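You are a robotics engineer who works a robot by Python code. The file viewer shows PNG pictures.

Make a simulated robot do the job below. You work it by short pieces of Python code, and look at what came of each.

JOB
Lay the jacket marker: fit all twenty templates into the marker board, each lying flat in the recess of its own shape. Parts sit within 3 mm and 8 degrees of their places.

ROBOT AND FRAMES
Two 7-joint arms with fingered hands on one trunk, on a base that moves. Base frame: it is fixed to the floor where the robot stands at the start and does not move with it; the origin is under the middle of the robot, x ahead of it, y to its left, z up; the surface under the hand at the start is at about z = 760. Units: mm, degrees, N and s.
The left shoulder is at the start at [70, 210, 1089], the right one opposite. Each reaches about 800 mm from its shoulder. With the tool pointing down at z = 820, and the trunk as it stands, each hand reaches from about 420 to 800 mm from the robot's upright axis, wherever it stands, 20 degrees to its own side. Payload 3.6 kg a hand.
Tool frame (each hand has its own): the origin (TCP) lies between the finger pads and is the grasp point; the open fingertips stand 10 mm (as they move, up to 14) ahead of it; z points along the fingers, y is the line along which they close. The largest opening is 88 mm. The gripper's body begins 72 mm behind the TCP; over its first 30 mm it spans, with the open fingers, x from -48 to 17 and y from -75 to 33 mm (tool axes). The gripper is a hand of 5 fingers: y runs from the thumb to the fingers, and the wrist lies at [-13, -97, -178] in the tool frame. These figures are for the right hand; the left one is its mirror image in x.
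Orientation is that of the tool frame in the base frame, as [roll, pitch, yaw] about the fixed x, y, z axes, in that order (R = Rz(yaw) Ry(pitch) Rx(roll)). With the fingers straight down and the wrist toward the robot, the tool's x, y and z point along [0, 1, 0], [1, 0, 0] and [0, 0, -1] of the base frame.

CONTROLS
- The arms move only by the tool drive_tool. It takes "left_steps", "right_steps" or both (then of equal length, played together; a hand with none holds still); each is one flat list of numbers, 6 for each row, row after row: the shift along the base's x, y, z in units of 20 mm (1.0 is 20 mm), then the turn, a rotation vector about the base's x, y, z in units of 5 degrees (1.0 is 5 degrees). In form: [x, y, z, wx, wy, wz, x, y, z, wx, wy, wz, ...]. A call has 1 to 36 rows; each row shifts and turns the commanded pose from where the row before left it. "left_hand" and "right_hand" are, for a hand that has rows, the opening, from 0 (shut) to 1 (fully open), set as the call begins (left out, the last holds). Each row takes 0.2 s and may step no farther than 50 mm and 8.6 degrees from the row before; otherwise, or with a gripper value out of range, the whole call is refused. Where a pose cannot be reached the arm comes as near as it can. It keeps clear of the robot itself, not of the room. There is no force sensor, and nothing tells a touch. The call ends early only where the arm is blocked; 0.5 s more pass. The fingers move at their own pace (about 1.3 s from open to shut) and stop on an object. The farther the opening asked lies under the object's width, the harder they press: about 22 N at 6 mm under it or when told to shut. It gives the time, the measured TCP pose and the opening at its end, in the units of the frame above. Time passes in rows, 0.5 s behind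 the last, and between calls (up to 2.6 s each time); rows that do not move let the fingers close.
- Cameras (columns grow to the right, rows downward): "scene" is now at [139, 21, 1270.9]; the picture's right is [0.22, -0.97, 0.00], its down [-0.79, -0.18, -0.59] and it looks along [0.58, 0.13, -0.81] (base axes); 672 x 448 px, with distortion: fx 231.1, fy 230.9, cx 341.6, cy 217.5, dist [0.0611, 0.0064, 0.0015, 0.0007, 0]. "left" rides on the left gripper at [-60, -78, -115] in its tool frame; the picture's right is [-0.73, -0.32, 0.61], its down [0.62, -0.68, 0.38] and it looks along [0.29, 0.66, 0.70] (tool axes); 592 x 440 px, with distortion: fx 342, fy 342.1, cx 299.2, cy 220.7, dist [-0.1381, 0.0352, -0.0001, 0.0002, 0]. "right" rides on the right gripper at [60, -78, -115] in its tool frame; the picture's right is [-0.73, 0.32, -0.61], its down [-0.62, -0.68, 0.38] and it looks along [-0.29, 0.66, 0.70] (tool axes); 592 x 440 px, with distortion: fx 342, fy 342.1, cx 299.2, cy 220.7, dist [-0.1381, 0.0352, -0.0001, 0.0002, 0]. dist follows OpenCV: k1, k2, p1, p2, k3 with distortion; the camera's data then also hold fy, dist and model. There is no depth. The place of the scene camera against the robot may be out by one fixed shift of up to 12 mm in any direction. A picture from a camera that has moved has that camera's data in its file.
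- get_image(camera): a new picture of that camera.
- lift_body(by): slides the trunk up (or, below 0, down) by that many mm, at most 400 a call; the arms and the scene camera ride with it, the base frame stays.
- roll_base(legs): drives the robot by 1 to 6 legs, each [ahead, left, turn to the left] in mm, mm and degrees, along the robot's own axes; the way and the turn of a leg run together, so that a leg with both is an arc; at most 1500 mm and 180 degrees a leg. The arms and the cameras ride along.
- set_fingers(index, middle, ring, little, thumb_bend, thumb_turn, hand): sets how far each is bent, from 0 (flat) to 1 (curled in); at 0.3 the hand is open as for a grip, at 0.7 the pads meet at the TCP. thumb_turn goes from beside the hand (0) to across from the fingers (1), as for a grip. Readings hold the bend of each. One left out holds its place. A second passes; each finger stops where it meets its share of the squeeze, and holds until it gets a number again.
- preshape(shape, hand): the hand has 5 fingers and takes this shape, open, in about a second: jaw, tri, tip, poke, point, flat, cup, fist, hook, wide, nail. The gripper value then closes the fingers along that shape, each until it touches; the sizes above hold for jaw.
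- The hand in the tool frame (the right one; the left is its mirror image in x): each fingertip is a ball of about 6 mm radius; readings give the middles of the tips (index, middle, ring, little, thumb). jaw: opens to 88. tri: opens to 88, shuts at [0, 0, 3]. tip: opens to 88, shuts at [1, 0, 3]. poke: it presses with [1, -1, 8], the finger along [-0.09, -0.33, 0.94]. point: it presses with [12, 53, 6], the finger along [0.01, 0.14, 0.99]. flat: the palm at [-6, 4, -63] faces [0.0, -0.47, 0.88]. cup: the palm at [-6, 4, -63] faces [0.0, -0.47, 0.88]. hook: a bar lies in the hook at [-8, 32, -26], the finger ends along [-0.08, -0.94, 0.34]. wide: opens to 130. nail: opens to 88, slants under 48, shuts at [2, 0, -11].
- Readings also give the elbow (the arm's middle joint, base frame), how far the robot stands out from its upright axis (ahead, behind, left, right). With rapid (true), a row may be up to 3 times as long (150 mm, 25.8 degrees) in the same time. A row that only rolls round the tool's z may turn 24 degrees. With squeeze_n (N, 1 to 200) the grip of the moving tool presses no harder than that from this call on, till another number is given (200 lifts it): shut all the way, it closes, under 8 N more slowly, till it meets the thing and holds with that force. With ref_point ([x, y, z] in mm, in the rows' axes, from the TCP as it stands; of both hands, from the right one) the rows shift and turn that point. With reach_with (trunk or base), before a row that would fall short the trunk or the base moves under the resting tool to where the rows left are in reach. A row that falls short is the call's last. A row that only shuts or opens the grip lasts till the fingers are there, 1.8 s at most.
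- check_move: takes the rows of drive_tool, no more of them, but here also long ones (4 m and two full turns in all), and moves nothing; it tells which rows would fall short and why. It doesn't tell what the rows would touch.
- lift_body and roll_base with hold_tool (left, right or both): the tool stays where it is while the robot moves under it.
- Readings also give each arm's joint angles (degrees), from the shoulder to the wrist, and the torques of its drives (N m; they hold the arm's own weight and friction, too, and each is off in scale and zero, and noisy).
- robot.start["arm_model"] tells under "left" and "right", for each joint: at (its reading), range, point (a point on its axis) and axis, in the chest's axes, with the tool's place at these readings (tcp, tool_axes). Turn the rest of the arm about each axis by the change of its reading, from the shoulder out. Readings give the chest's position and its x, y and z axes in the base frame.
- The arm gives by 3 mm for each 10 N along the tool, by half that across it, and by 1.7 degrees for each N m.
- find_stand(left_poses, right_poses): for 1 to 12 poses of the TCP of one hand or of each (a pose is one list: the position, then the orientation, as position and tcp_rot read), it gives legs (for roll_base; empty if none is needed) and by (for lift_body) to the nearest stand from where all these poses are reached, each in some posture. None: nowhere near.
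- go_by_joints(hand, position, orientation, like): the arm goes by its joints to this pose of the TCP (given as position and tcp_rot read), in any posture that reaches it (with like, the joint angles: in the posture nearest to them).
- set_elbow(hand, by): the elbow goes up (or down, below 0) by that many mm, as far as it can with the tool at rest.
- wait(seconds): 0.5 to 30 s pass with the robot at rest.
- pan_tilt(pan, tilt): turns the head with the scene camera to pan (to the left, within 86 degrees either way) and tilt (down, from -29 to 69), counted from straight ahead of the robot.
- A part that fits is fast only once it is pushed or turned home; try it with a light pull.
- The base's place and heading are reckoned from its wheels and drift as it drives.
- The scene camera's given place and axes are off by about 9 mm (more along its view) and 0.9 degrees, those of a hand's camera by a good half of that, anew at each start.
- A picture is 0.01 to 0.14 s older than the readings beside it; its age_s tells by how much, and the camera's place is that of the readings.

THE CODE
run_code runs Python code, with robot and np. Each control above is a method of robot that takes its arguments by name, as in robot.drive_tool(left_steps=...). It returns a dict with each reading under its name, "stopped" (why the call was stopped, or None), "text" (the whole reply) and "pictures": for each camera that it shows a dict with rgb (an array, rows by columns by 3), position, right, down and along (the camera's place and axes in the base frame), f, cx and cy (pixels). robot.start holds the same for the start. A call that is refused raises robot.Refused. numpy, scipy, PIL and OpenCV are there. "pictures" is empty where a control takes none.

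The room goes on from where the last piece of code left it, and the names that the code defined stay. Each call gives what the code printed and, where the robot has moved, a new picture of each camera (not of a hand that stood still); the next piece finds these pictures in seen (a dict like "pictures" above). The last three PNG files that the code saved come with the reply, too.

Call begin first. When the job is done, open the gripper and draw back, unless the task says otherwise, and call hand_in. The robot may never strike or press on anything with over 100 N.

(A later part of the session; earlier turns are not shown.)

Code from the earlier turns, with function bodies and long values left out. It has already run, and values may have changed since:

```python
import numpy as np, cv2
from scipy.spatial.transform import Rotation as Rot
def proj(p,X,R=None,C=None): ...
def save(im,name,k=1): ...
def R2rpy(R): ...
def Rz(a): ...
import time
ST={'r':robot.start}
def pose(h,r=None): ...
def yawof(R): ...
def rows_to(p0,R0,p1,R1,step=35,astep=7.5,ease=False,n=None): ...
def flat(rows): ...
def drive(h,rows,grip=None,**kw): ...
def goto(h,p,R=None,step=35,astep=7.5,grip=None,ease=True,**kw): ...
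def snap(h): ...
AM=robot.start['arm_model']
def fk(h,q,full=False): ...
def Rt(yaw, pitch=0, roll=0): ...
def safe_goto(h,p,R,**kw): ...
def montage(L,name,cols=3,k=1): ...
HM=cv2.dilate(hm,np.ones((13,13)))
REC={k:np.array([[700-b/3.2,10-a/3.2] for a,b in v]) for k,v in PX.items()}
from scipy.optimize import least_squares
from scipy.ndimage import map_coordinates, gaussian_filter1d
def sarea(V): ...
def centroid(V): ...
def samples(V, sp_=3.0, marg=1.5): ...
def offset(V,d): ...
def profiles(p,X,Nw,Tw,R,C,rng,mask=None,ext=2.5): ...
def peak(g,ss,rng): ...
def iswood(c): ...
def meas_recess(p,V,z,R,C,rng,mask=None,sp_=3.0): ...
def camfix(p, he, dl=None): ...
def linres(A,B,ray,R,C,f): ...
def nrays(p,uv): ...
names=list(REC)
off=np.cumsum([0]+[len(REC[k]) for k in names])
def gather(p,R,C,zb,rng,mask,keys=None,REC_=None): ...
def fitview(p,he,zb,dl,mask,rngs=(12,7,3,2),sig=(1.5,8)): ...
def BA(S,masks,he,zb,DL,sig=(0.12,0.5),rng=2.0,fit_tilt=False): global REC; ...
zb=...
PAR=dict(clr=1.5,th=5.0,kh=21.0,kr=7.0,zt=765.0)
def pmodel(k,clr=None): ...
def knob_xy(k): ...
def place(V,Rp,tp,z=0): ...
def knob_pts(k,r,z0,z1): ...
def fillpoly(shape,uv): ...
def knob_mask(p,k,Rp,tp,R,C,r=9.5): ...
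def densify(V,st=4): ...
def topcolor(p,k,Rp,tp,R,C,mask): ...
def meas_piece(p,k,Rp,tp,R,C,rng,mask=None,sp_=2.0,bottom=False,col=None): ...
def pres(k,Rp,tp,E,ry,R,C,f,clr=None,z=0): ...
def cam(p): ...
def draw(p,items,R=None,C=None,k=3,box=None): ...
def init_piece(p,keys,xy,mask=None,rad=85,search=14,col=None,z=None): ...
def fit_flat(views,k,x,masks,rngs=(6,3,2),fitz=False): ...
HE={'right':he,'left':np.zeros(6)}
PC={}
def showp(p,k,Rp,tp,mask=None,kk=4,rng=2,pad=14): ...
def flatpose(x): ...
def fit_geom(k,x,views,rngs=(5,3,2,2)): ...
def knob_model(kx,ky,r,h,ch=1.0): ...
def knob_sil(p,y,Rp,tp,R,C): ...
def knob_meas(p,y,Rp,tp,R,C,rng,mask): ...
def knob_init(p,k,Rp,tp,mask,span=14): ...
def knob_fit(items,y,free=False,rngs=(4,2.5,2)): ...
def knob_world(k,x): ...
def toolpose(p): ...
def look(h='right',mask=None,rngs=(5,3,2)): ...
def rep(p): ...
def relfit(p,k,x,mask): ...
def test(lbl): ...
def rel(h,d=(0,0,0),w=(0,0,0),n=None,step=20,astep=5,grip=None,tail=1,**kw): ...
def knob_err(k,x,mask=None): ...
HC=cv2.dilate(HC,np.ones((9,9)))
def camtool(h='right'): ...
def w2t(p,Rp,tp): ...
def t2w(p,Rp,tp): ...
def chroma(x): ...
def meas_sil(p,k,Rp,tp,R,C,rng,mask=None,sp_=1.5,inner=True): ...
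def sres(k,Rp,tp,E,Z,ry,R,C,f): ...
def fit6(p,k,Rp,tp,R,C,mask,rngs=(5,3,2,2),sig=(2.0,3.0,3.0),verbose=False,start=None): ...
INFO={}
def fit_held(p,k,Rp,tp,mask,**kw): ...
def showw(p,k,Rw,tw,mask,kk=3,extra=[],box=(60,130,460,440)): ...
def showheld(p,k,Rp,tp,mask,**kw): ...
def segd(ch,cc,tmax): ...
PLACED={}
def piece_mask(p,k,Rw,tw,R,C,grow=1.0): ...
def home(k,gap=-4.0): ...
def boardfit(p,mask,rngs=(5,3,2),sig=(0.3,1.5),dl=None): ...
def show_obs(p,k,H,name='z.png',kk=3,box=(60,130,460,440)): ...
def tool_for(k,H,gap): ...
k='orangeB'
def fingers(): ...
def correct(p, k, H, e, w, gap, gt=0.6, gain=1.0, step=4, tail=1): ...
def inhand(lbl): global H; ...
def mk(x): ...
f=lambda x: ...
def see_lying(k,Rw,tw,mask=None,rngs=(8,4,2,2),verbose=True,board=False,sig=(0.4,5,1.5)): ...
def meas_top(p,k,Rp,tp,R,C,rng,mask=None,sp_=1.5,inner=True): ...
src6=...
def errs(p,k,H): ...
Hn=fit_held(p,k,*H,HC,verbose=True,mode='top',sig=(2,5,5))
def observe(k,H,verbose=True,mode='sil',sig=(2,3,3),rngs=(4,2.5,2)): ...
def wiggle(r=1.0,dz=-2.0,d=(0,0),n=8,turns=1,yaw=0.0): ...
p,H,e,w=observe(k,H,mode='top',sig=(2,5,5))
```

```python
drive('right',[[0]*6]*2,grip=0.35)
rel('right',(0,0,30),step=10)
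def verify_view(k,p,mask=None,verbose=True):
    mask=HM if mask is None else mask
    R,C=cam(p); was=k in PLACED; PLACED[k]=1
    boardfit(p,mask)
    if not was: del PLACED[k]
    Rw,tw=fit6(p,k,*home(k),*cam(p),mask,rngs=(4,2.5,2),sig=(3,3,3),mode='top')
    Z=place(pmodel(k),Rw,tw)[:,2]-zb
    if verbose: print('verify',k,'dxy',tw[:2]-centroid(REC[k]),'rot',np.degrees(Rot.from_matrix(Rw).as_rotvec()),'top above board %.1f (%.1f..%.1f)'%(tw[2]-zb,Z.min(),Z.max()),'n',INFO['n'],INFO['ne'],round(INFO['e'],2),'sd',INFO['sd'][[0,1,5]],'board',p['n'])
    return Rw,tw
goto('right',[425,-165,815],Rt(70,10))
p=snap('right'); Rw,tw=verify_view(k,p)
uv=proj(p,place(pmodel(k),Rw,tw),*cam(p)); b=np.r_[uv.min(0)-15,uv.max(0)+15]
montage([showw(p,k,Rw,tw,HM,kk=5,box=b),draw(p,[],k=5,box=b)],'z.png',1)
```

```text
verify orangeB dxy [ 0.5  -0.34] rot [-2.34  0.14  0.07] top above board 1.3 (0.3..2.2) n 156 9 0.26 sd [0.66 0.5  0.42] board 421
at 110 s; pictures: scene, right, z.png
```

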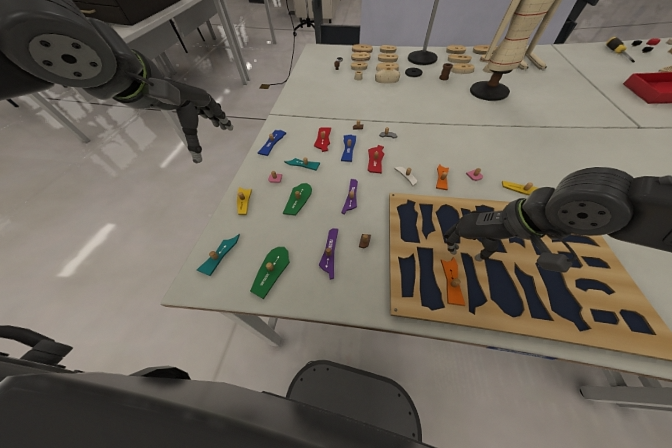

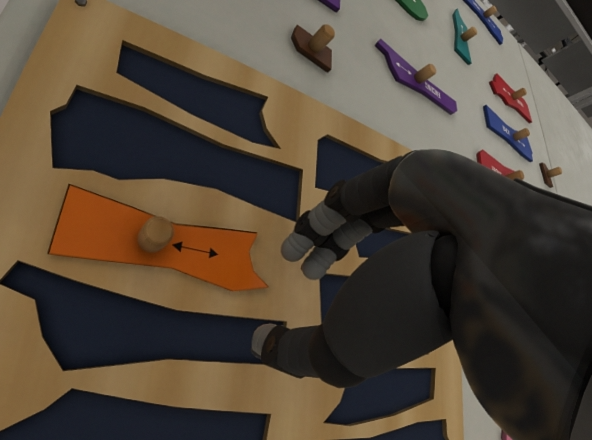

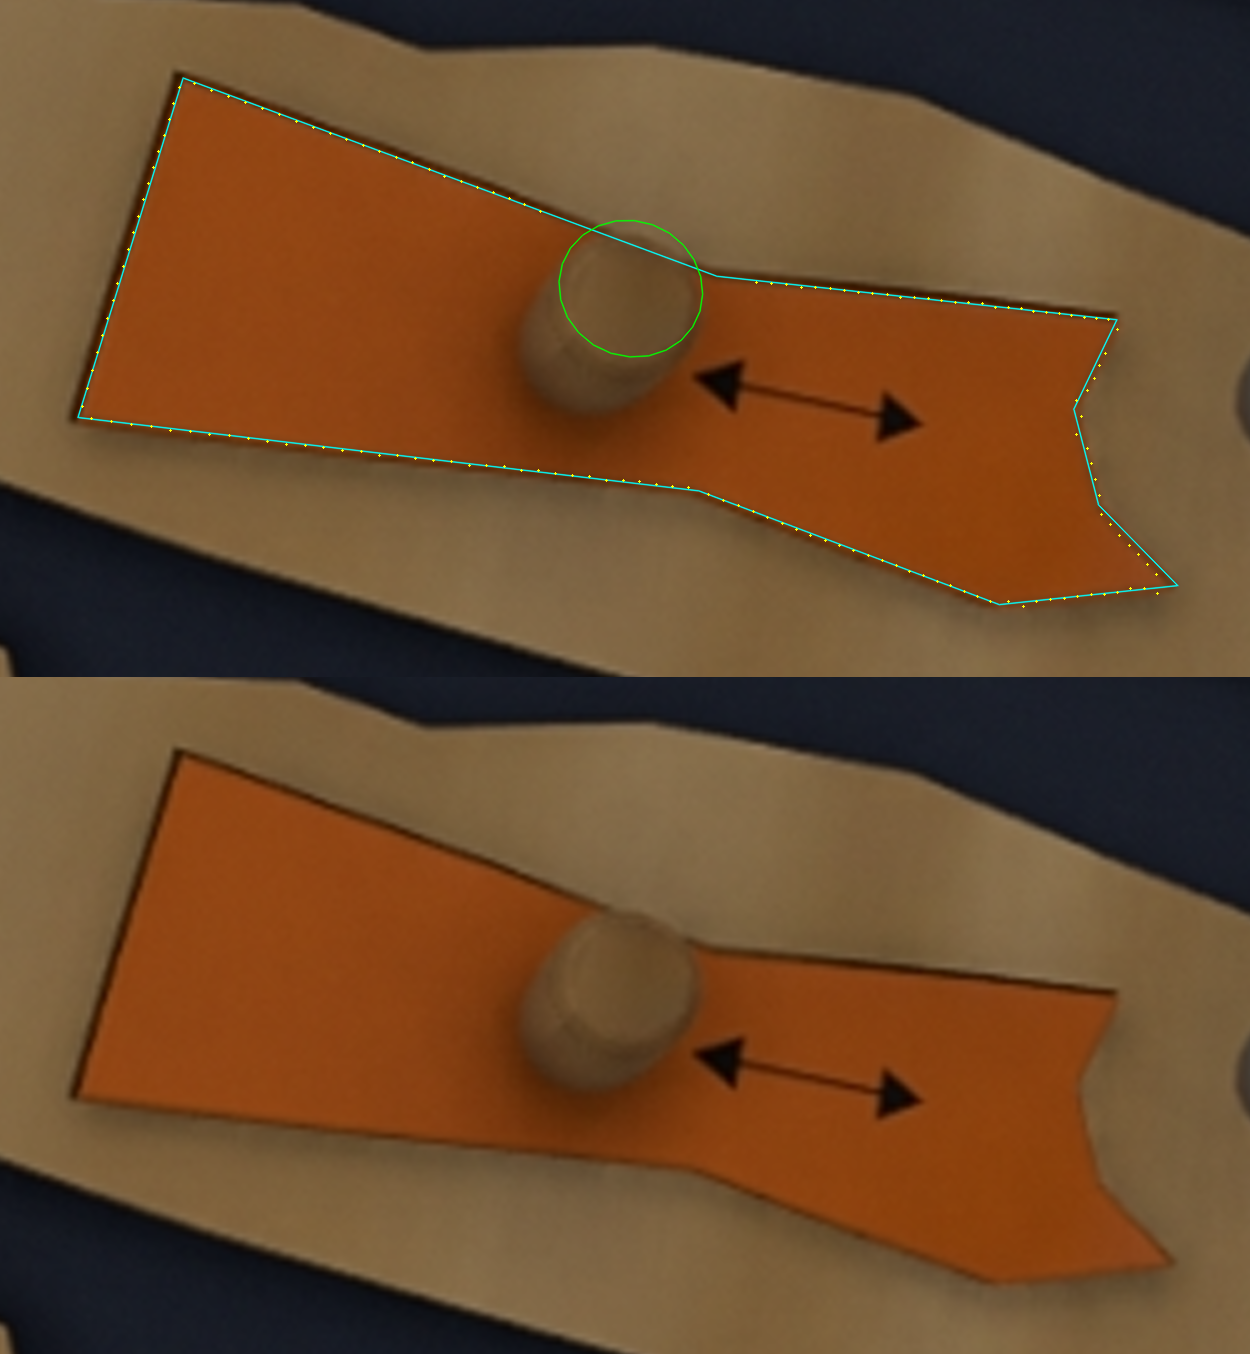

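```python
def verify_multi(k,views,masks=None,verbose=True,rngs=(3,2,2),freeclr=True,x0=None):
    x=np.zeros(7) if x0 is None else np.array(x0,float); x[6]=PAR['clr']; R0,t0=home(k)
    mk=lambda x:(Rot.from_rotvec(np.radians(x[:3])).as_matrix(),t0+x[3:6])
    w=1/np.array([5,5,5,5,5,5,0.3 if freeclr else 0.01]); xp=np.r_[np.zeros(6),PAR['clr']]
    for rng in rngs:
        M=[]
        for i,p in enumerate(views):
            R,C=cam(p); m=(HM if masks is None else masks[i]).copy()
            if not (proj(p,t0,R,C)>-200).all() or np.linalg.norm(C-t0)>330: continue
            for j in PLACED:
                if j!=k and (proj(p,home(j)[1],R,C)>-300).all(): m|=knob_mask(p,j,*home(j),R,C,9)
            E,Z,uv=meas_top(p,k,*mk(x),R,C,rng,m)
            if len(E)>12: M.append((p,R,C,E,nrays(p,uv)))
        if not M: print('verify',k,'no views'); return None
        def f(x):
            r=np.concatenate([pres(k,*mk(x),E,ry,R,C,p['f'],x[6]) for p,R,C,E,ry in M])/0.3
            return np.r_[np.sign(r)*np.sqrt(2*(np.sqrt(1+r*r)-1))*0.45,(x-xp)*w]
        o=least_squares(f,x); x=o.x
    sd=np.sqrt(np.diag(np.linalg.inv(o.jac.T@o.jac)))
    Z=place(pmodel(k),*mk(x))[:,2]-zb
    if verbose: print('seat %-8s dxy %5.2f %5.2f tilt %5.2f %5.2f yaw %5.2f top %.2f (%.1f..%.1f) clr %.2f views %d n %d e %.2f sd tilt %.2f %.2f z %.2f'%(k,x[3],x[4],x[0],x[1],x[2],t0[2]+x[5]-zb,Z.min(),Z.max(),x[6],len(M),len(o.fun)-7,np.mean(np.abs(o.fun[:-7])),sd[0],sd[1],sd[5]))
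    return x,Z
PLACED['orangeB']=1
VW=[p]
for q,a in [([350,-235,815],(90,0)),([430,-130,830],(20,10))]:
    if safe_goto('right',q,Rt(*a)) is None: continue
    VW.append(boardfit(snap('right'),HM)); print(VW[-1]['n'],VW[-1]['e'])
verify_multi(k,VW)
montage(VW[1:],'m.png',2,1.5)
```

```text
305 0.07560094323269174
424 0.08553407112992775
seat orangeB  dxy  0.37 -0.56 tilt -0.32 -0.37 yaw -0.09 top 2.02 (1.6..2.4) clr 0.57 views 3 n 304 e 0.32 sd tilt 0.35 0.15 z 0.08
at 115 s; pictures: scene, right, m.png
```

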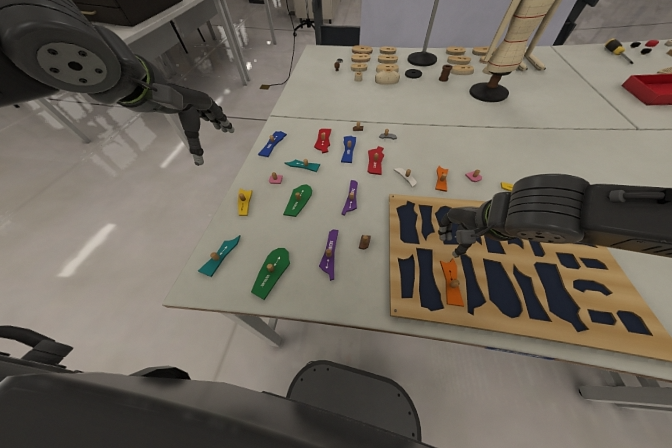

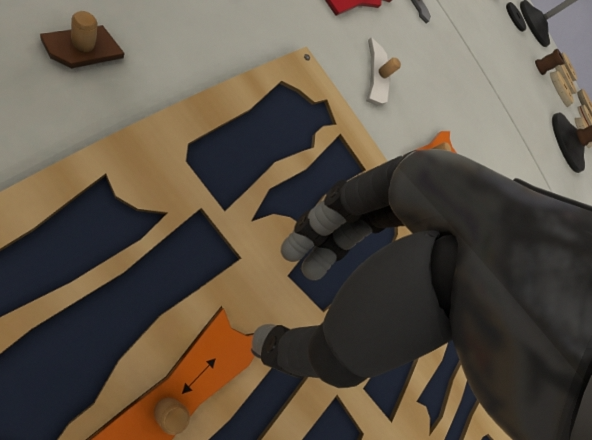

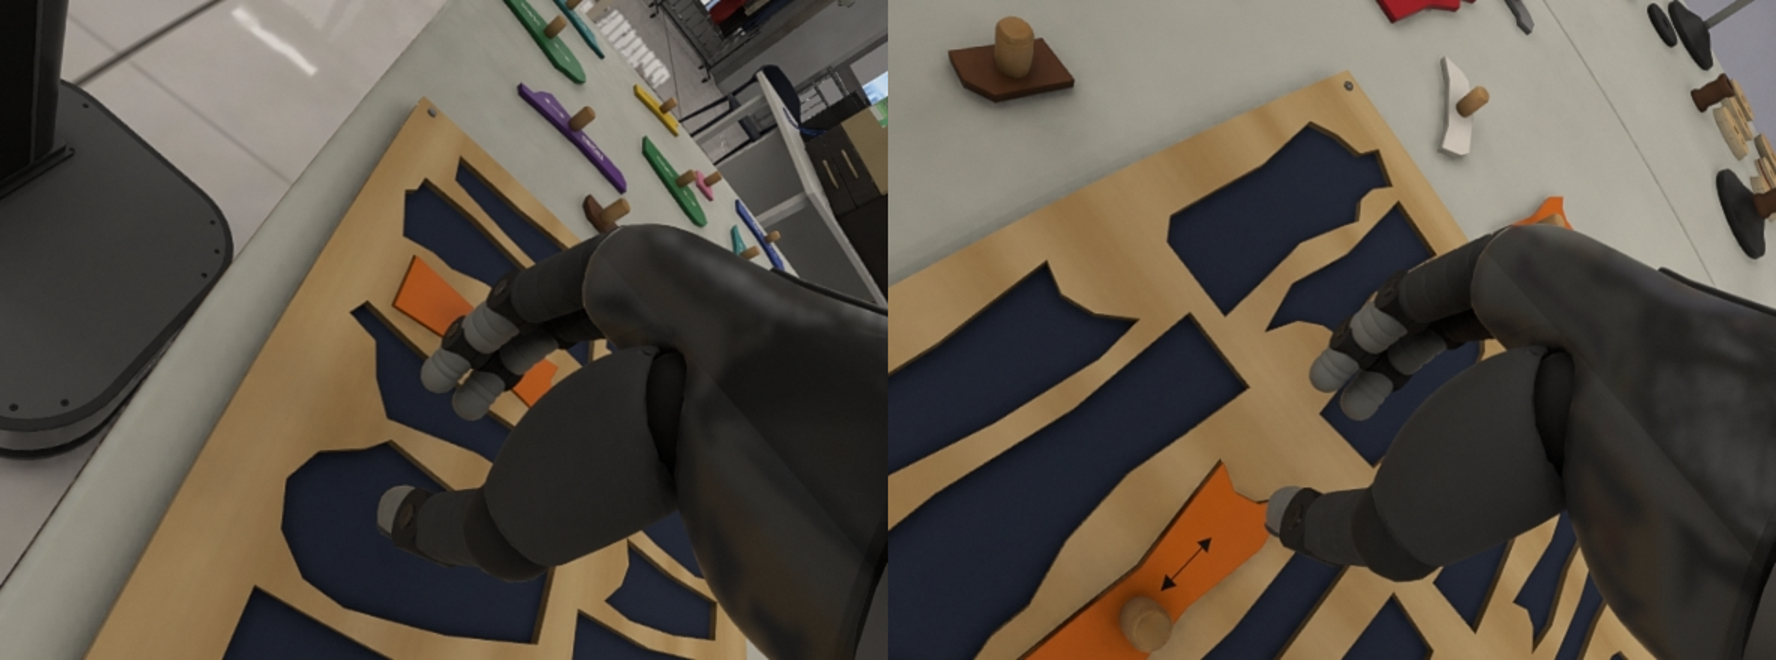

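```python
PAR.update(th=5.9,clr=0.55)
def home(k,gap=None): return np.eye(3),np.r_[centroid(REC[k]),zb+PAR['th']+(-3.9 if gap is None else gap)]
def ik(h,p,R,chest,q0,iters=60):
    lim=np.array(AM[h]['range']); q=np.array(q0,float); mid=lim.mean(1); half=(lim[:,1]-lim[:,0])/2
    pt=np.asarray(p)-chest
    for it in range(iters):
        t,T,pts,ax=fk(h,q,True)
        e=np.r_[(pt-t)/200,Rot.from_matrix(R@T.T).as_rotvec()]
        J=np.vstack([np.cross(ax,t-pts).T/200,ax.T])
        Ji=J.T@np.linalg.inv(J@J.T+1e-3*np.eye(6))
        u=(q-mid)/half
        dq=Ji@e+(np.eye(7)-Ji@J)@(-0.25*u**5)
        m=np.abs(dq).max(); dq*=min(1,0.35/max(m,1e-9))
        q=np.clip(q+np.degrees(dq),lim[:,0],lim[:,1])
        if m<2e-3: break
    t,T=fk(h,q); er=np.linalg.norm(pt-t)+200*np.linalg.norm(Rot.from_matrix(R@T.T).as_rotvec())
    return q,er,np.minimum(q-lim[:,0],lim[:,1]-q).min()
def yawmap(xy,z,chest,yaws=range(-90,181,15)):
    out=[]
    for a in yaws:
        best=-1
        for q0 in ([91,27,-110,130,55,-42,37],[113,34,-103,112,71,-75,82]):
            q,er,mg=ik('right',np.r_[xy,z],Rt(a),chest,q0,40)
            if er<1.5: best=max(best,mg); break
        out.append(best)
    return out
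chest=np.array([3,0,1089.])
t=time.time()
print('        ',' '.join('%4d'%a for a in range(-90,181,15)))
for nm,xy in [('brownA',(437,46)),('facingA',(382,123)),('facingB',(567,106)),('white',(692,-38)),('orangeA',(696,-140)),('pink',(731,-231)),('yellowB',(697,-352)),('frontA',(747,65))]+[('>'+k,centroid(REC[k])) for k in ['frontA','greenA','orangeA','white','brownA','pinkB','frontB','facingB','yellowB']]:
    print('%-8s'%nm,' '.join('%4d'%m if m>=0 else '   .' for m in yawmap(xy,790,chest)))
print(time.time()-t)
```

```text
-90  -75  -60  -45  -30  -15    0   15   30   45   60   75   90  105  120  135  150  165  180
brownA      .    .    0    2    4    5    6    9   14   22   28   31   30   24   18   11    3    .    .
facingA     .    .    .    .    .    2    4    7   11   16   24   28   31   28   22   16    8    1    .
facingB     .    .    .    .    1    6   11   17   24   29   30   28   21   10    .    .    .    .    .
white       .    .    .    .   11   17   23   30   34   32    .    .    .    .    .    .    .    .    .
orangeA     .    .    2    7   13   20   26   32   34   29   14    .    .    .    .    .    .    .    .
pink        .    .    .   16   21   27   33   34   14    .    .    .    .    .    .    .    .    .    .
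yellowB     .    .   11   17   24   31   36   34   22    .    .    .    .    .    .    .    .    .    .
frontA      .    .    .    .    .    .    .    .    .    .    .    .    .    .    .    .    .    .    .
>frontA     .    0    2    3    4    6   10   16   24   30   33   31   24   16    8    0    .    .    .
>greenA     .    1    2    2    4    7   14   22   30   35   34   27   19   11    3    .    .    .    .
>orangeA    .    0    0    3    8   17   27   35   39   36   27   17    8    .    .    .    .    .    .
>white      .    0    3   10   19   30   38   42   38   28   17    6    .    .    .    .    .    .    .
>brownA     .    .    1   10   21   33   40   45   42   32   20    9    0    .    .    .    .    .    .
>pinkB      .    .    2   15   16   19   23   28   34   40   29   18    7    .    .    .    .    .    .
>frontB     .    .    .    .    7   11   13   17   22   28   34   27   16    7    0    .    .    .    .
>facingB    .    .    .    .    .    .    1    3    5   10   14   20   25   20   13    7    3    0    .
>yellowB    .    .    .    2    1    0    0    2    6    8   11   16   21   26   20   15   10    5    1
8.513752937316895
at 115 s; pictures: none, as the robot has not moved
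```

```python
src7=r'''
OPEN=0.30; GRIP=8.7/88; GR=np.array([0.3,1.2,14.0]); ZC=835.
def modeof(k): return 'top' if k in('white','grey') else 'sil'
def path_rows(h,wps,step=28,astep=6):
    p0,R0=pose(h); rows=[]
    for p,R in wps:
        p=np.asarray(p,float)
        if np.linalg.norm(p-p0)<0.3 and np.degrees(Rot.from_matrix(R@R0.T).magnitude())<0.2: continue
        rows+=rows_to(p0,R0,p,R,step,astep,ease=True); p0,R0=p,R
    return rows
def check_path(h,wps):
    p0,R0=pose(h); rows=[]
    for p,R in wps:
        p=np.asarray(p,float); rows+=rows_to(p0,R0,p,R,80,15); p0,R0=p,R
    return robot.check_move(**{h+'_steps':flat(rows)})['text'].split('\n')[0]
def travel(p,R,z=ZC,step=28,then=[],h='right'):
    p0,R0=pose(h); p=np.asarray(p,float); wps=[]
    if p0[2]<z-8: wps.append((np.r_[p0[:2],z],R0))
    # split big turns so that the turn goes the short way through the working range
    a0,a1=yawof(R0),yawof(R)
    if abs(a1-a0)>150:
        wps.append((np.r_[(p0[:2]+p[:2])/2,max(z,p[2])],Rt((a0+a1)/2)))
    wps.append((np.r_[p[:2],max(z,p[2])],R))
    if p[2]<z-1: wps.append((p,R))
    t=check_path(h,wps+list(then))
    if not t.startswith('every row'): raise RuntimeError('no way: '+t[:400])
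    r=drive(h,path_rows(h,wps,step)+[[0]*6])
    if r['stopped']: raise RuntimeError('stopped')
    return r
def lying_fit(p,k,Rw,tw,mask,rngs=(8,4,2,2),sig=(0.3,5,0.8)):
    Rw,tw=fit6(p,k,Rw,tw,*cam(p),mask,rngs=rngs,sig=sig,mode=modeof(k))
    t_,R_=toolpose(p); return Rw,tw,R_.T@(Rw@np.r_[knob_xy(k),0]+tw-t_)
def pick(k,x,psi,board=False,close=True):
    # x: (x,y,theta,ztop) in the present base frame
    x=np.array(x,float); kw=knob_world(k,x); R=Rt(psi)
    travel(np.r_[kw,x[3]+58],R,z=max(ZC,x[3]+58),then=[(np.r_[kw,x[3]+12],R)])
    if abs(ST['r']['right_gripper_width']-88*OPEN)>8: drive('right',[[0]*6],grip=OPEN)
    Rw,tw=flatpose(x)
    for i,hh in enumerate((18,0,0,0)):
        p=snap('right')
        if board: boardfit(p,HM|cv2.dilate(piece_mask(p,k,Rw,tw,*cam(p),2),np.ones((7,7))))
        Rw,tw,kt=lying_fit(p,k,Rz(R2rpy(Rw)[2]),np.r_[tw[:2],x[3]],HM,rngs=(9,5,3,2) if i==0 else (5,3,2))
        print(' pick',k,tw,round(R2rpy(Rw)[2],1),'knob',kt,'n',INFO['n'],INFO['ne'],round(INFO['e'],2))
        if INFO['n']<14 or INFO['e']>0.6: save(showw(p,k,Rw,tw,HM,mode=modeof(k)),'z.png'); raise RuntimeError('poor fit')
        d=kt-GR-[0,0,hh]
        if i==3 or (i>=2 and np.abs(d[:2]).max()<0.9 and abs(d[2])<1.5): break
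        if i==0 and np.abs(d[:2]).max()>4: rel('right',toolpose(p)[1]@np.r_[d[:2],0],step=8,tail=0); d[:2]=0
        rel('right',toolpose(p)[1]@d,step=8 if i==0 else 5)
    H=w2t(p,Rw,tw); G['p_open']=p; G['H_open']=H
    if not close: return H
    drive('right',[[0]*6]*3,grip=GRIP,squeeze_n=200)
    p=snap('right'); H=fit_held(p,k,*H,HC,rngs=(7,4,2.5,2),sig=(1,3,0.7),mode=modeof(k)); held_rep('closed',k,H)
    rel('right',(0,0,12),n=3,tail=0); rel('right',(0,0,18),n=2)
    p=snap('right'); H=fit_held(p,k,*H,HC,rngs=(7,4,2.5,2),sig=(2,2,1),mode=modeof(k)); held_rep('lifted',k,H)
    G['p']=p; G['H']=H; G['k']=k
    save(showheld(p,k,*H,HC,mode=modeof(k),kk=2.5,box=(40,120,480,440)),'z.png')
    if INFO['n']<12 or INFO['e']>0.6: raise RuntimeError('poor held fit')
    return H
G={}
def held_rep(lbl,k,H):
    w=np.degrees(Rot.from_matrix(H[0]@G['H_open'][0].T).as_rotvec()); r=ST['r']
    print(' ',lbl,'rot',w,'knob',H[0]@np.r_[knob_xy(k),10]+H[1],'n',INFO['n'],INFO['ne'],round(INFO['e'],2),'w',r['right_gripper_width'],[f[1] for f in np.array(r['right_fingertips'])[[0,1,4]].tolist()])
'''
open('pk.py','w').write(src7); exec(src7)
PC['brownA']=np.array([437.2,46.3,-98.9,765.1])
H=pick('brownA',PC['brownA'],-25+0)
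```

```text
pick brownA [437.5   44.89 765.26] -98.9 knob [-2.49  2.81 57.34] n 64 5 0.18
 pick brownA [437.07  42.47 764.75] -99.0 knob [-0.17  1.28 32.29] n 60 4 0.2
 pick brownA [437.67  44.52 764.89] -98.8 knob [ 0.26  0.98 13.14] n 41 4 0.24
  closed rot [-0.02 -0.16 -8.85] knob [-1.09  3.61  3.07] n 33 3 0.14 w 10.7 [8.8, 9.7, -9.9]
  lifted rot [ 0.84 -0.14 -7.08] knob [-1.03  2.54  2.98] n 33 3 0.16 w 9.6 [8.8, 9.0, -10.5]
at 125 s; pictures: scene, right, z.png
```

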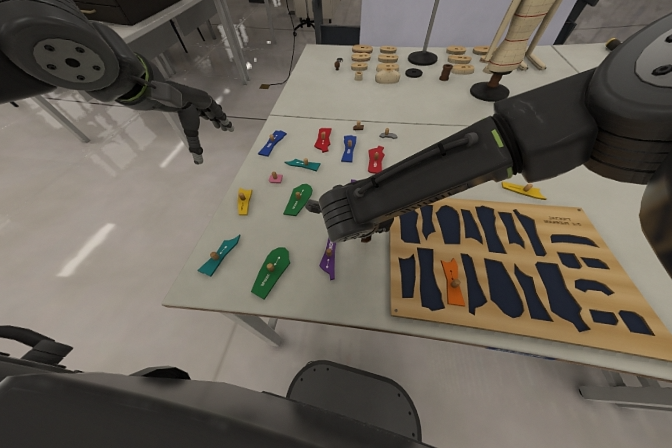

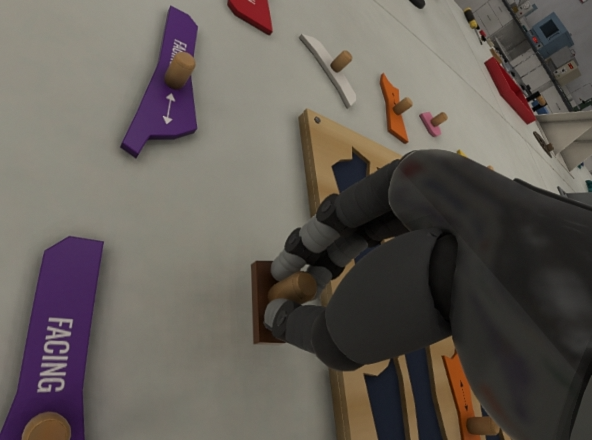

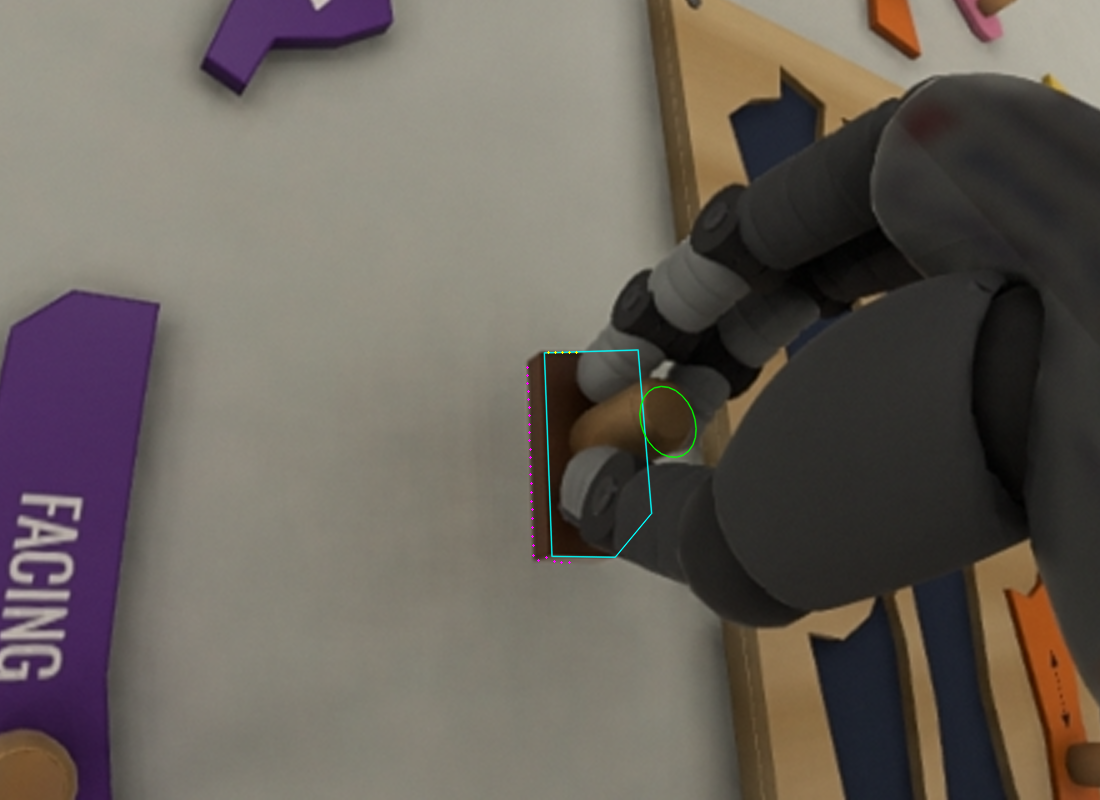

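```python
src8=r'''
def tool_for(k,H,gap,gt=0.5):
    # level the tool part of the way only
    Rp,tp=home(k,gap); R=Rp@H[0].T; R0=Rt(yawof(R))
    R=Rot.from_rotvec(gt*Rot.from_matrix(R@R0.T).as_rotvec()).as_matrix()@R0
    kb=np.r_[knob_xy(k),0]; t=Rp@kb+tp-R@(H[0]@kb+H[1])
    return m2b(t,R)
BASE=dict(R=np.eye(3),t=np.zeros(3))   # map -> present base frame
def m2b(t,R): return BASE['R']@t+BASE['t'],BASE['R']@R
def observe(k,verbose=True,mode=None,sig=(1.5,2,1.0),rngs=(4,2.5,2),brng=(5,3,2),bsig=(0.3,1.5)):
    H=G['H']; p=snap('right'); Rc,Cc=camtool(); mode=mode or modeof(k)
    H=fit_held(p,k,*H,HC,rngs=rngs,mode=mode,sig=sig); I=dict(INFO)
    boardfit(p,HC|cv2.dilate(piece_mask(p,k,*H,Rc,Cc),np.ones((7,7))),rngs=brng,sig=bsig)
    e,w=errs(p,k,H); G.update(p=p,H=H,e=e,w=w,I=I,mode=mode)
    if verbose: print(' obs',mode,'err',e,'rot',w,'knob',H[0]@np.r_[knob_xy(k),10]+H[1],'n',I['n'],I['ne'],round(I['e'],2),'board',p['n'],round(p['e'],2),'tz',round(toolpose(p)[0][2],1))
    return e,w
def corr(k,gap,gt=0.5,gain=1.0,step=4):
    p,H,e,w=G['p'],G['H'],G['e'],G['w']
    t_,R_=toolpose(p); Rw,tw=t2w(p,*H); foot=Rw@np.r_[knob_xy(k),-PAR['th']]+tw
    ww=-np.array([w[0]*gt,w[1]*gt,w[2]*gain]); dR=Rot.from_rotvec(np.radians(ww)).as_matrix()
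    d=np.r_[-e[:2]*gain,gap-e[2]]+(dR@(t_-foot)-(t_-foot))
    return rel('right',BASE['R']@d,BASE['R']@ww,step=step,astep=2)
def showo(k,name='z.png',kk=3.5):
    p,H=G['p'],G['H']
    ex=[(np.c_[densify(REC[j],3),np.full(len(densify(REC[j],3)),zb)],(255,60,60),'l') for j in [k]]
    uv=proj(p,place(pmodel(k),*H),*camtool()); b=np.r_[np.maximum(uv.min(0)-25,0),np.minimum(uv.max(0)+25,[400,440])]
    kk=min(6,900/(b[2]-b[0]),900/(b[3]-b[1]))
    montage([showheld(p,k,*H,HC,kk=kk,extra=ex,box=b,mode=G['mode']),draw(p,[],k=kk,box=b)],name,2)
def need_ok(nb=25):
    if G['I']['n']<12 or G['I']['e']>0.6 or G['p']['n']<nb or G['p']['e']>0.35: showo(G['k']); raise RuntimeError('poor observation')
def bring(k):
    t,R=tool_for(k,G['H'],22); t2,R2=tool_for(k,G['H'],-5)
    print(' place yaw',round(yawof(R),1))
    travel(t,R,then=[(t2,R2)])
    observe(k,rngs=(7,4,2.5,2),sig=(2,2,1),brng=(7,4,2)); need_ok()
def align(k):
    corr(k,7); observe(k); need_ok()
    for i in range(4):
        corr(k,3.0,gt=0.4 if i==0 else 0.0,gain=1.0 if i==0 else 0.8); e,w=observe(k); need_ok()
        L=np.linalg.norm(pmodel(k),axis=1).max()
        if np.hypot(*e[:2])<0.6 and abs(np.radians(w[2]))*L<0.5: break
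    showo(k)
'''
open('st.py','w').write(src8); exec(src8)
k='brownA'; bring(k); align(k)
```

```text
place yaw 66.5
 obs sil err [-2.65 -1.89 21.44] rot [0.05 1.17 3.92] knob [0.93 2.06 3.18] n 49 2 0.16 board 731 0.09 tz 811.7
 obs sil err [0.08 0.08 8.2 ] rot [0.73 0.36 0.99] knob [1.12 1.52 2.54] n 54 3 0.15 board 662 0.1 tz 797.8
 obs sil err [-0.5   0.24  3.99] rot [ 0.97 -0.13  0.39] knob [1.21 1.12 2.04] n 47 3 0.2 board 618 0.09 tz 793.1
at 132 s; pictures: scene, right, z.png
```

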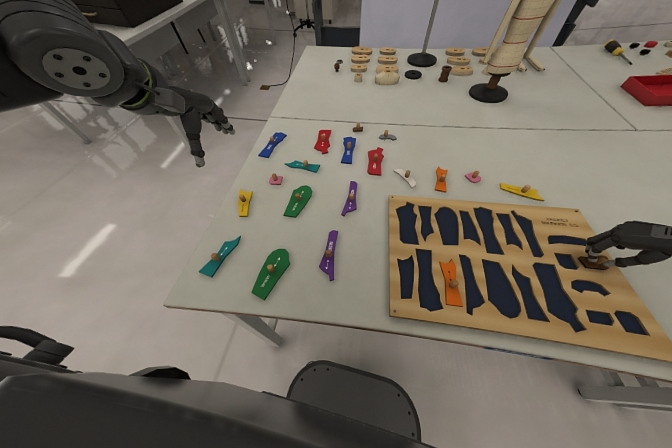

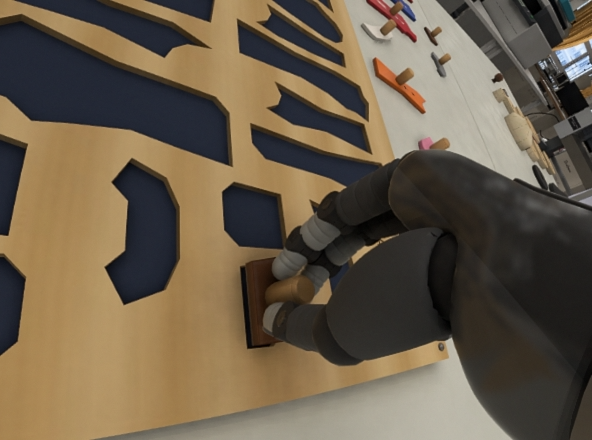

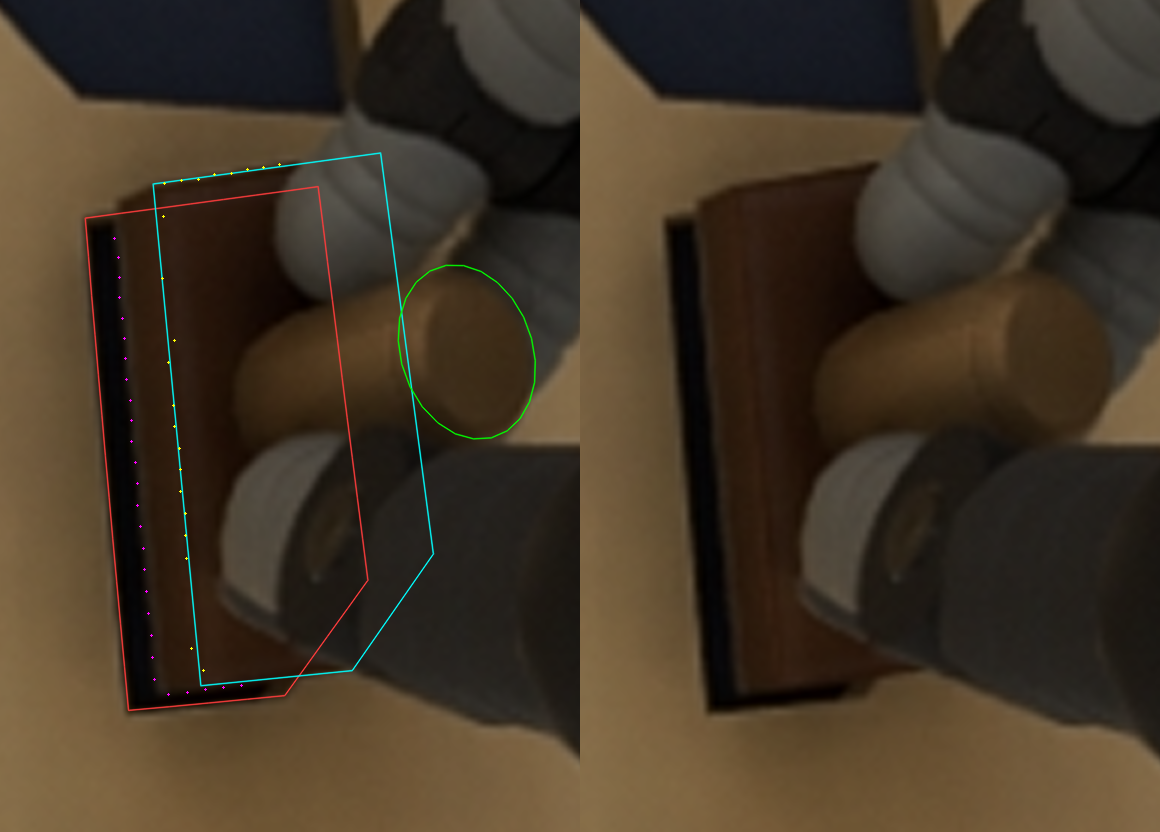

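```python
def insert(k,r=0.8):
    corr(k,-0.8,gt=0,gain=0.8,step=2)
    observe(k,mode='top',sig=(1.5,1.5,1.0),rngs=(3,2,2))
    wiggle(r,-3.4)
    observe(k,mode='top',sig=(2,1.5,1.5),rngs=(4,2.5,2)); showo(k)
insert(k)
```

```text
obs top err [ 0.42 -0.2  -2.23] rot [ 0.53 -0.75  0.16] knob [1.15 1.21 3.18] n 24 3 0.77 board 589 0.1 tz 788.1
 obs top err [ 1.42 -0.03 -4.95] rot [ 0.32 -0.68 -0.05] knob [0.82 2.   2.57] n 19 2 0.27 board 570 0.09 tz 784.7
at 135 s; pictures: scene, right, z.png
```

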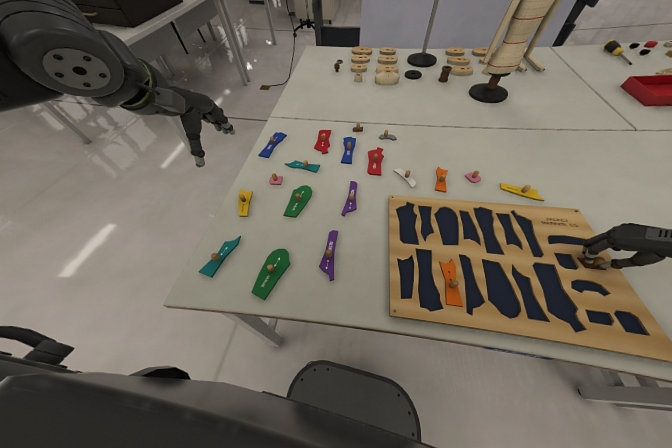

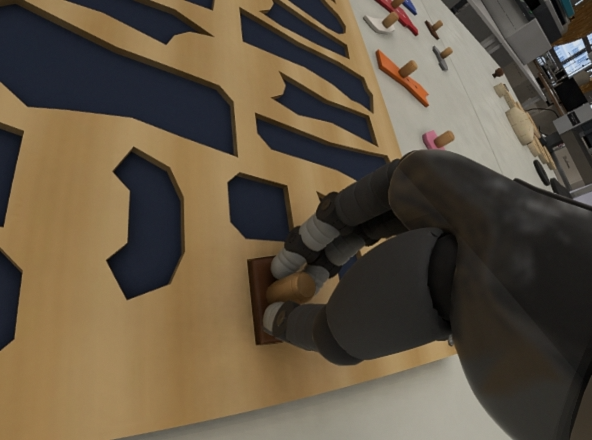

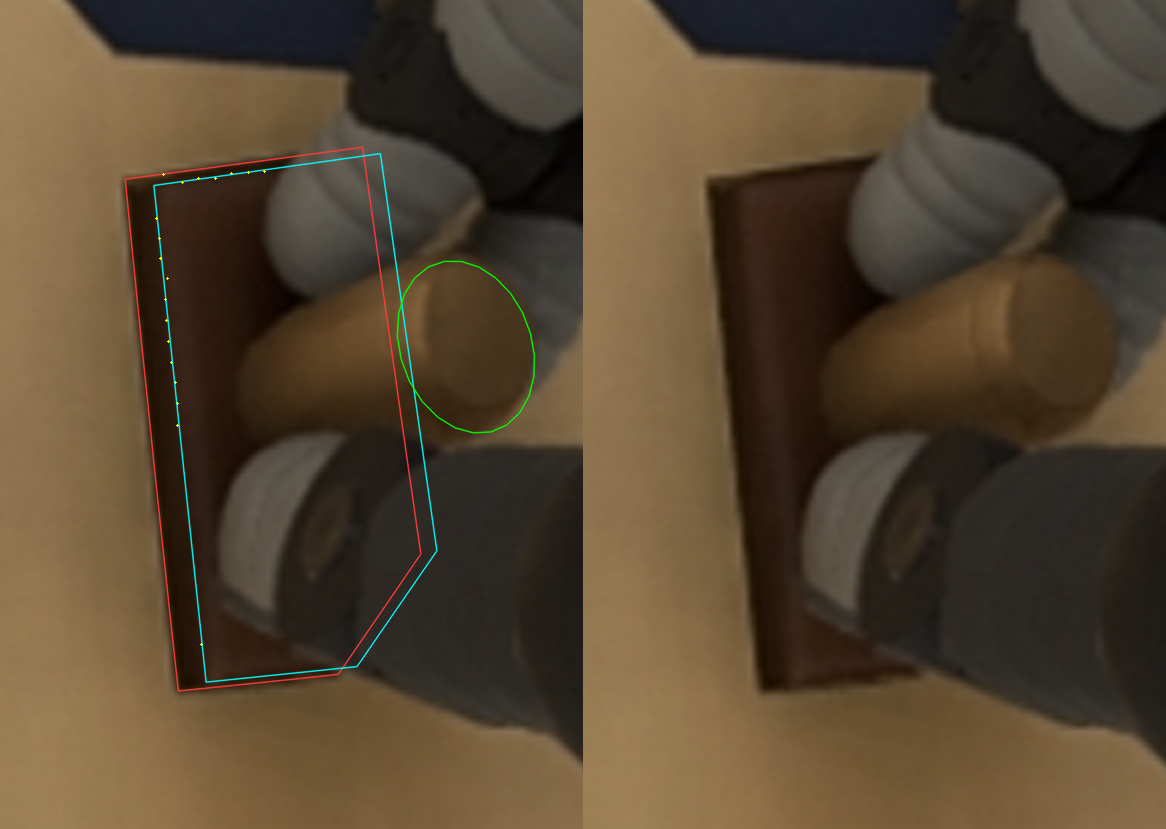

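```python
VIEWS=[]; SEAT={}
HMO=HM.copy()
def release(k):
    drive('right',[[0]*6]*2,grip=OPEN)
    rel('right',(0,0,12),n=2,tail=0); rel('right',(0,0,32),n=2,tail=0)
    PLACED[k]=1
def check_seat(k,psi=None):
    psi=yawof(pose('right')[1]) if psi is None else psi; vs=[]
    c=BASE['R']@home(k)[1]+BASE['t']
    for opts in ([(55,-5,62)],[(75,105,62),(75,70,62),(110,50,62)]):
        done=False
        for dpsi in (0,20,-20,40,-40):
            for o in opts:
                R=Rt(psi+dpsi); t=c-R@np.array(o,float)
                if check_path('right',[(t,R)]).startswith('every row'):
                    drive('right',path_rows('right',[(t,R)])+[[0]*6]); vs.append(boardfit(snap('right'),HM)); done=True; break
            if done: break
    VIEWS.extend(vs)
    o=verify_multi(k,vs,rngs=(4,2.5,2)); SEAT[k]=o
    ims=[]
    for p in vs:
        uv=proj(p,place(pmodel(k),*home(k)),*cam(p)); b=np.r_[np.maximum(uv.min(0)-25,0),uv.max(0)+25]
        ims.append(draw(p,[],k=min(5,800/(b[2]-b[0]),700/(b[3]-b[1])),box=b))
    montage(ims,'v.png',2)
    print(' board pts',[p['n'] for p in vs])
    return o
# the hand mask for the smaller opening
HM=HM|np.roll(HM,(5,-2),(0,1))&(np.arange(440)[:,None]<300)|np.roll(HM,(-6,2),(0,1))&(np.arange(440)[:,None]>300)
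HM=HM.astype(np.uint8)
release(k); check_seat(k)
```

```text
seat brownA   dxy  0.07 -0.65 tilt  1.01 -1.29 yaw  0.37 top 2.16 (1.6..2.7) clr 0.98 views 2 n 114 e 0.48 sd tilt 0.82 1.46 z 0.39
 board pts [633, 488]
at 141 s; pictures: scene, right, v.png
```

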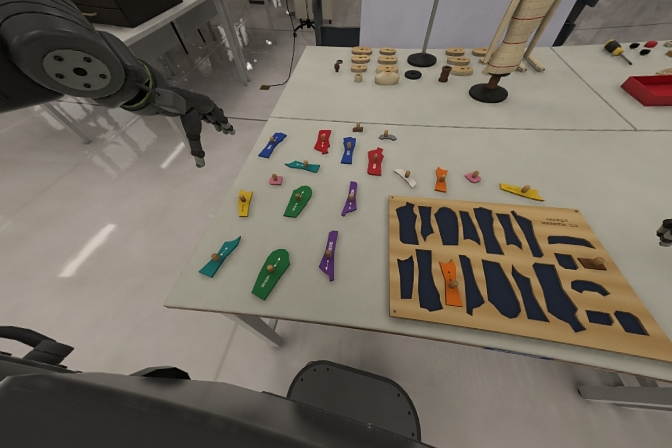

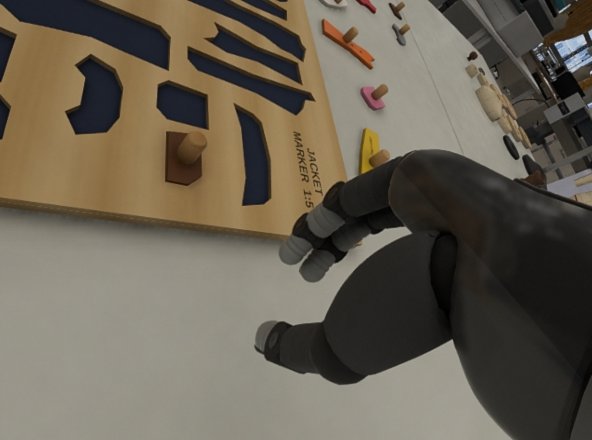

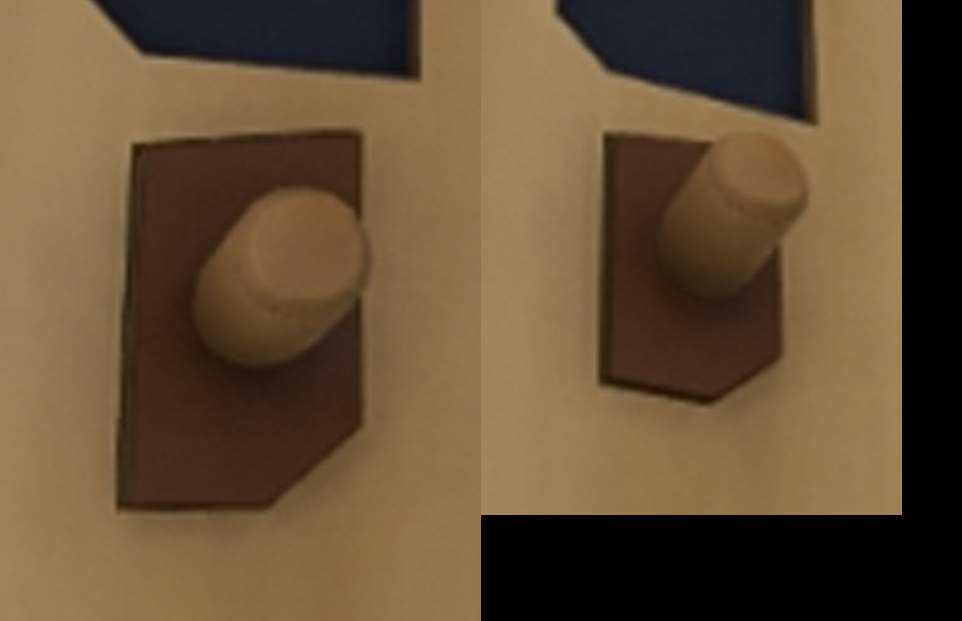

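```python
from scipy.spatial import cKDTree
def shape_diff(A,B,th0):
    A=A-centroid(A);B=B-centroid(B); Bd=densify(B,0.1); T=cKDTree(Bd); Ad=densify(A,1.0)
    f=lambda x:T.query(Ad@Rz(x[2])[:2,:2].T+x[:2])[0]
    o=least_squares(f,[0.01,0.01,th0],diff_step=None,x_scale=1,method='trf'); return o.x,o.fun.max(),o.fun.mean()
for nm in ['pink','brown','green','yellow','orange','teal','back','front','facing']:
    A,B=REC[nm+'A'],REC[nm+'B']
    a=min([shape_diff(A,B,t) for t in (0.1,180)],key=lambda r:r[2]); m=min([shape_diff(A*[1,-1],B,t) for t in (11,191)],key=lambda r:r[2])
    print(nm,'turned: max %.2f mean %.2f'%a[1:],'| mirrored: max %.2f mean %.2f'%m[1:])
for kk in ('pinkA','pinkB'):
    V=REC[kk]; print(kk,np.linalg.norm(np.roll(V,-1,0)-V,axis=1))
SEAT['orangeB']=verify_multi('orangeB',VW)
def seatpose(k):
    x=SEAT[k][0]; return Rot.from_rotvec(np.radians(x[:3])).as_matrix(),home(k)[1]+x[3:6],x[6]
def boardfit(p,mask,rngs=(5,3,2),sig=(0.3,1.5),dl=None,skip=()):
    m=mask.copy(); dl=np.zeros(6) if dl is None else dl; he=HE[p['cam']]
    R,C=camfix(p,he,dl); near=[]
    for k in PLACED:
        uv=proj(p,home(k)[1],R,C)[0]
        if uv[0]>-150 and uv[0]<700 and uv[1]>-150 and uv[1]<600:
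            m|=knob_mask(p,k,*home(k),R,C,9+rngs[0]*0.3)
            if SEAT.get(k) is not None and k not in skip and np.linalg.norm(home(k)[1]-C)<330: near.append(k)
    Vall=np.c_[np.vstack([REC[k] for k in names]),np.full(off[-1],zb)]
    keys=[k for k in names if k not in PLACED]
    for rng in rngs:
        R,C=camfix(p,he,dl)
        I,J,ry=gather(p,R,C,zb,rng,m,keys); A=[Vall[I]];B=[Vall[J]];Y=[ry];W=[np.ones(len(I))]
        wp=0.25 if len(I)>200 else 0.6
        for k in near:
            Rp,tp,clr=seatpose(k); E,Z,uv=meas_top(p,k,Rp,tp,R,C,rng,m,sp_=3.0)
            if len(E)>5:
                V=place(pmodel(k,clr),Rp,tp); A.append(V[E]);B.append(V[(E+1)%len(V)]);Y.append(nrays(p,uv));W.append(np.full(len(E),wp))
        A=np.vstack(A);B=np.vstack(B);Y=np.vstack(Y);W=np.concatenate(W)
        def f(d):
            r=linres(A,B,Y,*camfix(p,he,d),p['f'])/0.25
            return np.r_[np.sign(r)*np.sqrt(2*(np.sqrt(1+r*r)-1))*0.25*W,d[:3]/sig[0]*0.5,d[3:]/sig[1]*0.5]
        o=least_squares(f,dl); dl=o.x
    p['dl']=dl;p['n']=len(A);p['nr']=len(I);p['e']=float(np.median(np.abs(o.fun[:-6]/W))) if len(A) else 9; return p
for p in VIEWS+VW:
    d0=p['dl'].copy(); boardfit(p,HM); print(p['dl']-d0,p['n'],p['nr'],round(p['e'],2))
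```

```text
pink turned: max 0.13 mean 0.04 | mirrored: max 0.07 mean 0.03
brown turned: max 5.55 mean 1.33 | mirrored: max 0.05 mean 0.03
green turned: max 4.99 mean 1.33 | mirrored: max 0.11 mean 0.05
yellow turned: max 11.91 mean 2.62 | mirrored: max 0.15 mean 0.05
orange turned: max 10.03 mean 1.43 | mirrored: max 0.12 mean 0.04
teal turned: max 7.66 mean 2.58 | mirrored: max 0.12 mean 0.04
back turned: max 4.56 mean 1.40 | mirrored: max 0.16 mean 0.05
front turned: max 10.92 mean 3.09 | mirrored: max 0.12 mean 0.04
facing turned: max 14.41 mean 3.60 | mirrored: max 0.22 mean 0.05
pinkA [33.05 29.89 10.42 20.52 10.26 29.84]
pinkB [33.08 29.89 10.34 20.55 10.21 29.83]
seat orangeB  dxy  0.37 -0.56 tilt -0.28 -0.40 yaw -0.09 top 2.04 (1.6..2.5) clr 0.57 views 3 n 304 e 0.31 sd tilt 0.35 0.15 z 0.08
[ 0.   -0.   -0.   -0.01 -0.   -0.  ] 657 633 0.09
[-0.   -0.   -0.   -0.02  0.01  0.01] 513 488 0.09
[-0. -0. -0. -0.  0.  0.] 496 417 0.1
[ 0.   -0.   -0.   -0.01  0.01 -0.01] 329 300 0.08
[-0.    0.    0.    0.01  0.    0.  ] 466 422 0.09
at 141 s; pictures: none, as the robot has not moved
```

```python
k='pinkA'
pick(k,[731.06,-230.69,30.09,765.1],15); bring(k); align(k); insert(k)
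```

```text
pick pinkA [ 732.48 -230.92  763.94] 29.6 knob [-2.96 -0.18 58.47] n 80 6 0.35
 pick pinkA [ 731.78 -232.07  765.51] 30.0 knob [ 0.17  2.35 32.34] n 60 4 0.32
 pick pinkA [ 730.64 -231.02  765.15] 29.8 knob [ 0.64  1.24 14.5 ] n 40 5 0.19
  closed rot [ 0.28 -0.1   1.26] knob [0.56 4.28 4.33] n 38 4 0.19 w 8.4 [10.1, 7.5, -8.4]
  lifted rot [-0.9  -3.77 -1.58] knob [1.15 3.55 4.59] n 58 4 0.22 w 9.1 [10.7, 10.1, -10.5]
 place yaw -16.4
 obs sil err [ 0.02  3.64 21.96] rot [-1.23  0.22 -4.77] knob [1.6  2.65 3.82] n 46 4 0.16 board 358 0.14 tz 812.9
 obs sil err [-0.02 -0.02  7.68] rot [-1.98 -1.44 -0.69] knob [1.97 2.19 3.7 ] n 48 4 0.41 board 331 0.13 tz 798.4
 obs sil err [ 0.18 -0.37  2.98] rot [-3.03 -0.57  0.77] knob [1.91 2.49 4.34] n 56 4 0.22 board 322 0.14 tz 794.4
 obs top err [-0.18 -0.92 -0.65] rot [-2.87  0.02  0.12] knob [1.83 2.43 4.38] n 36 4 0.19 board 315 0.15 tz 790.8
 obs top err [ 0.38 -0.78 -3.75] rot [-2.29  0.39 -0.22] knob [2.01 2.36 4.21] n 36 4 0.11 board 312 0.14 tz 787.5
at 163 s; pictures: scene, right, z.png
```

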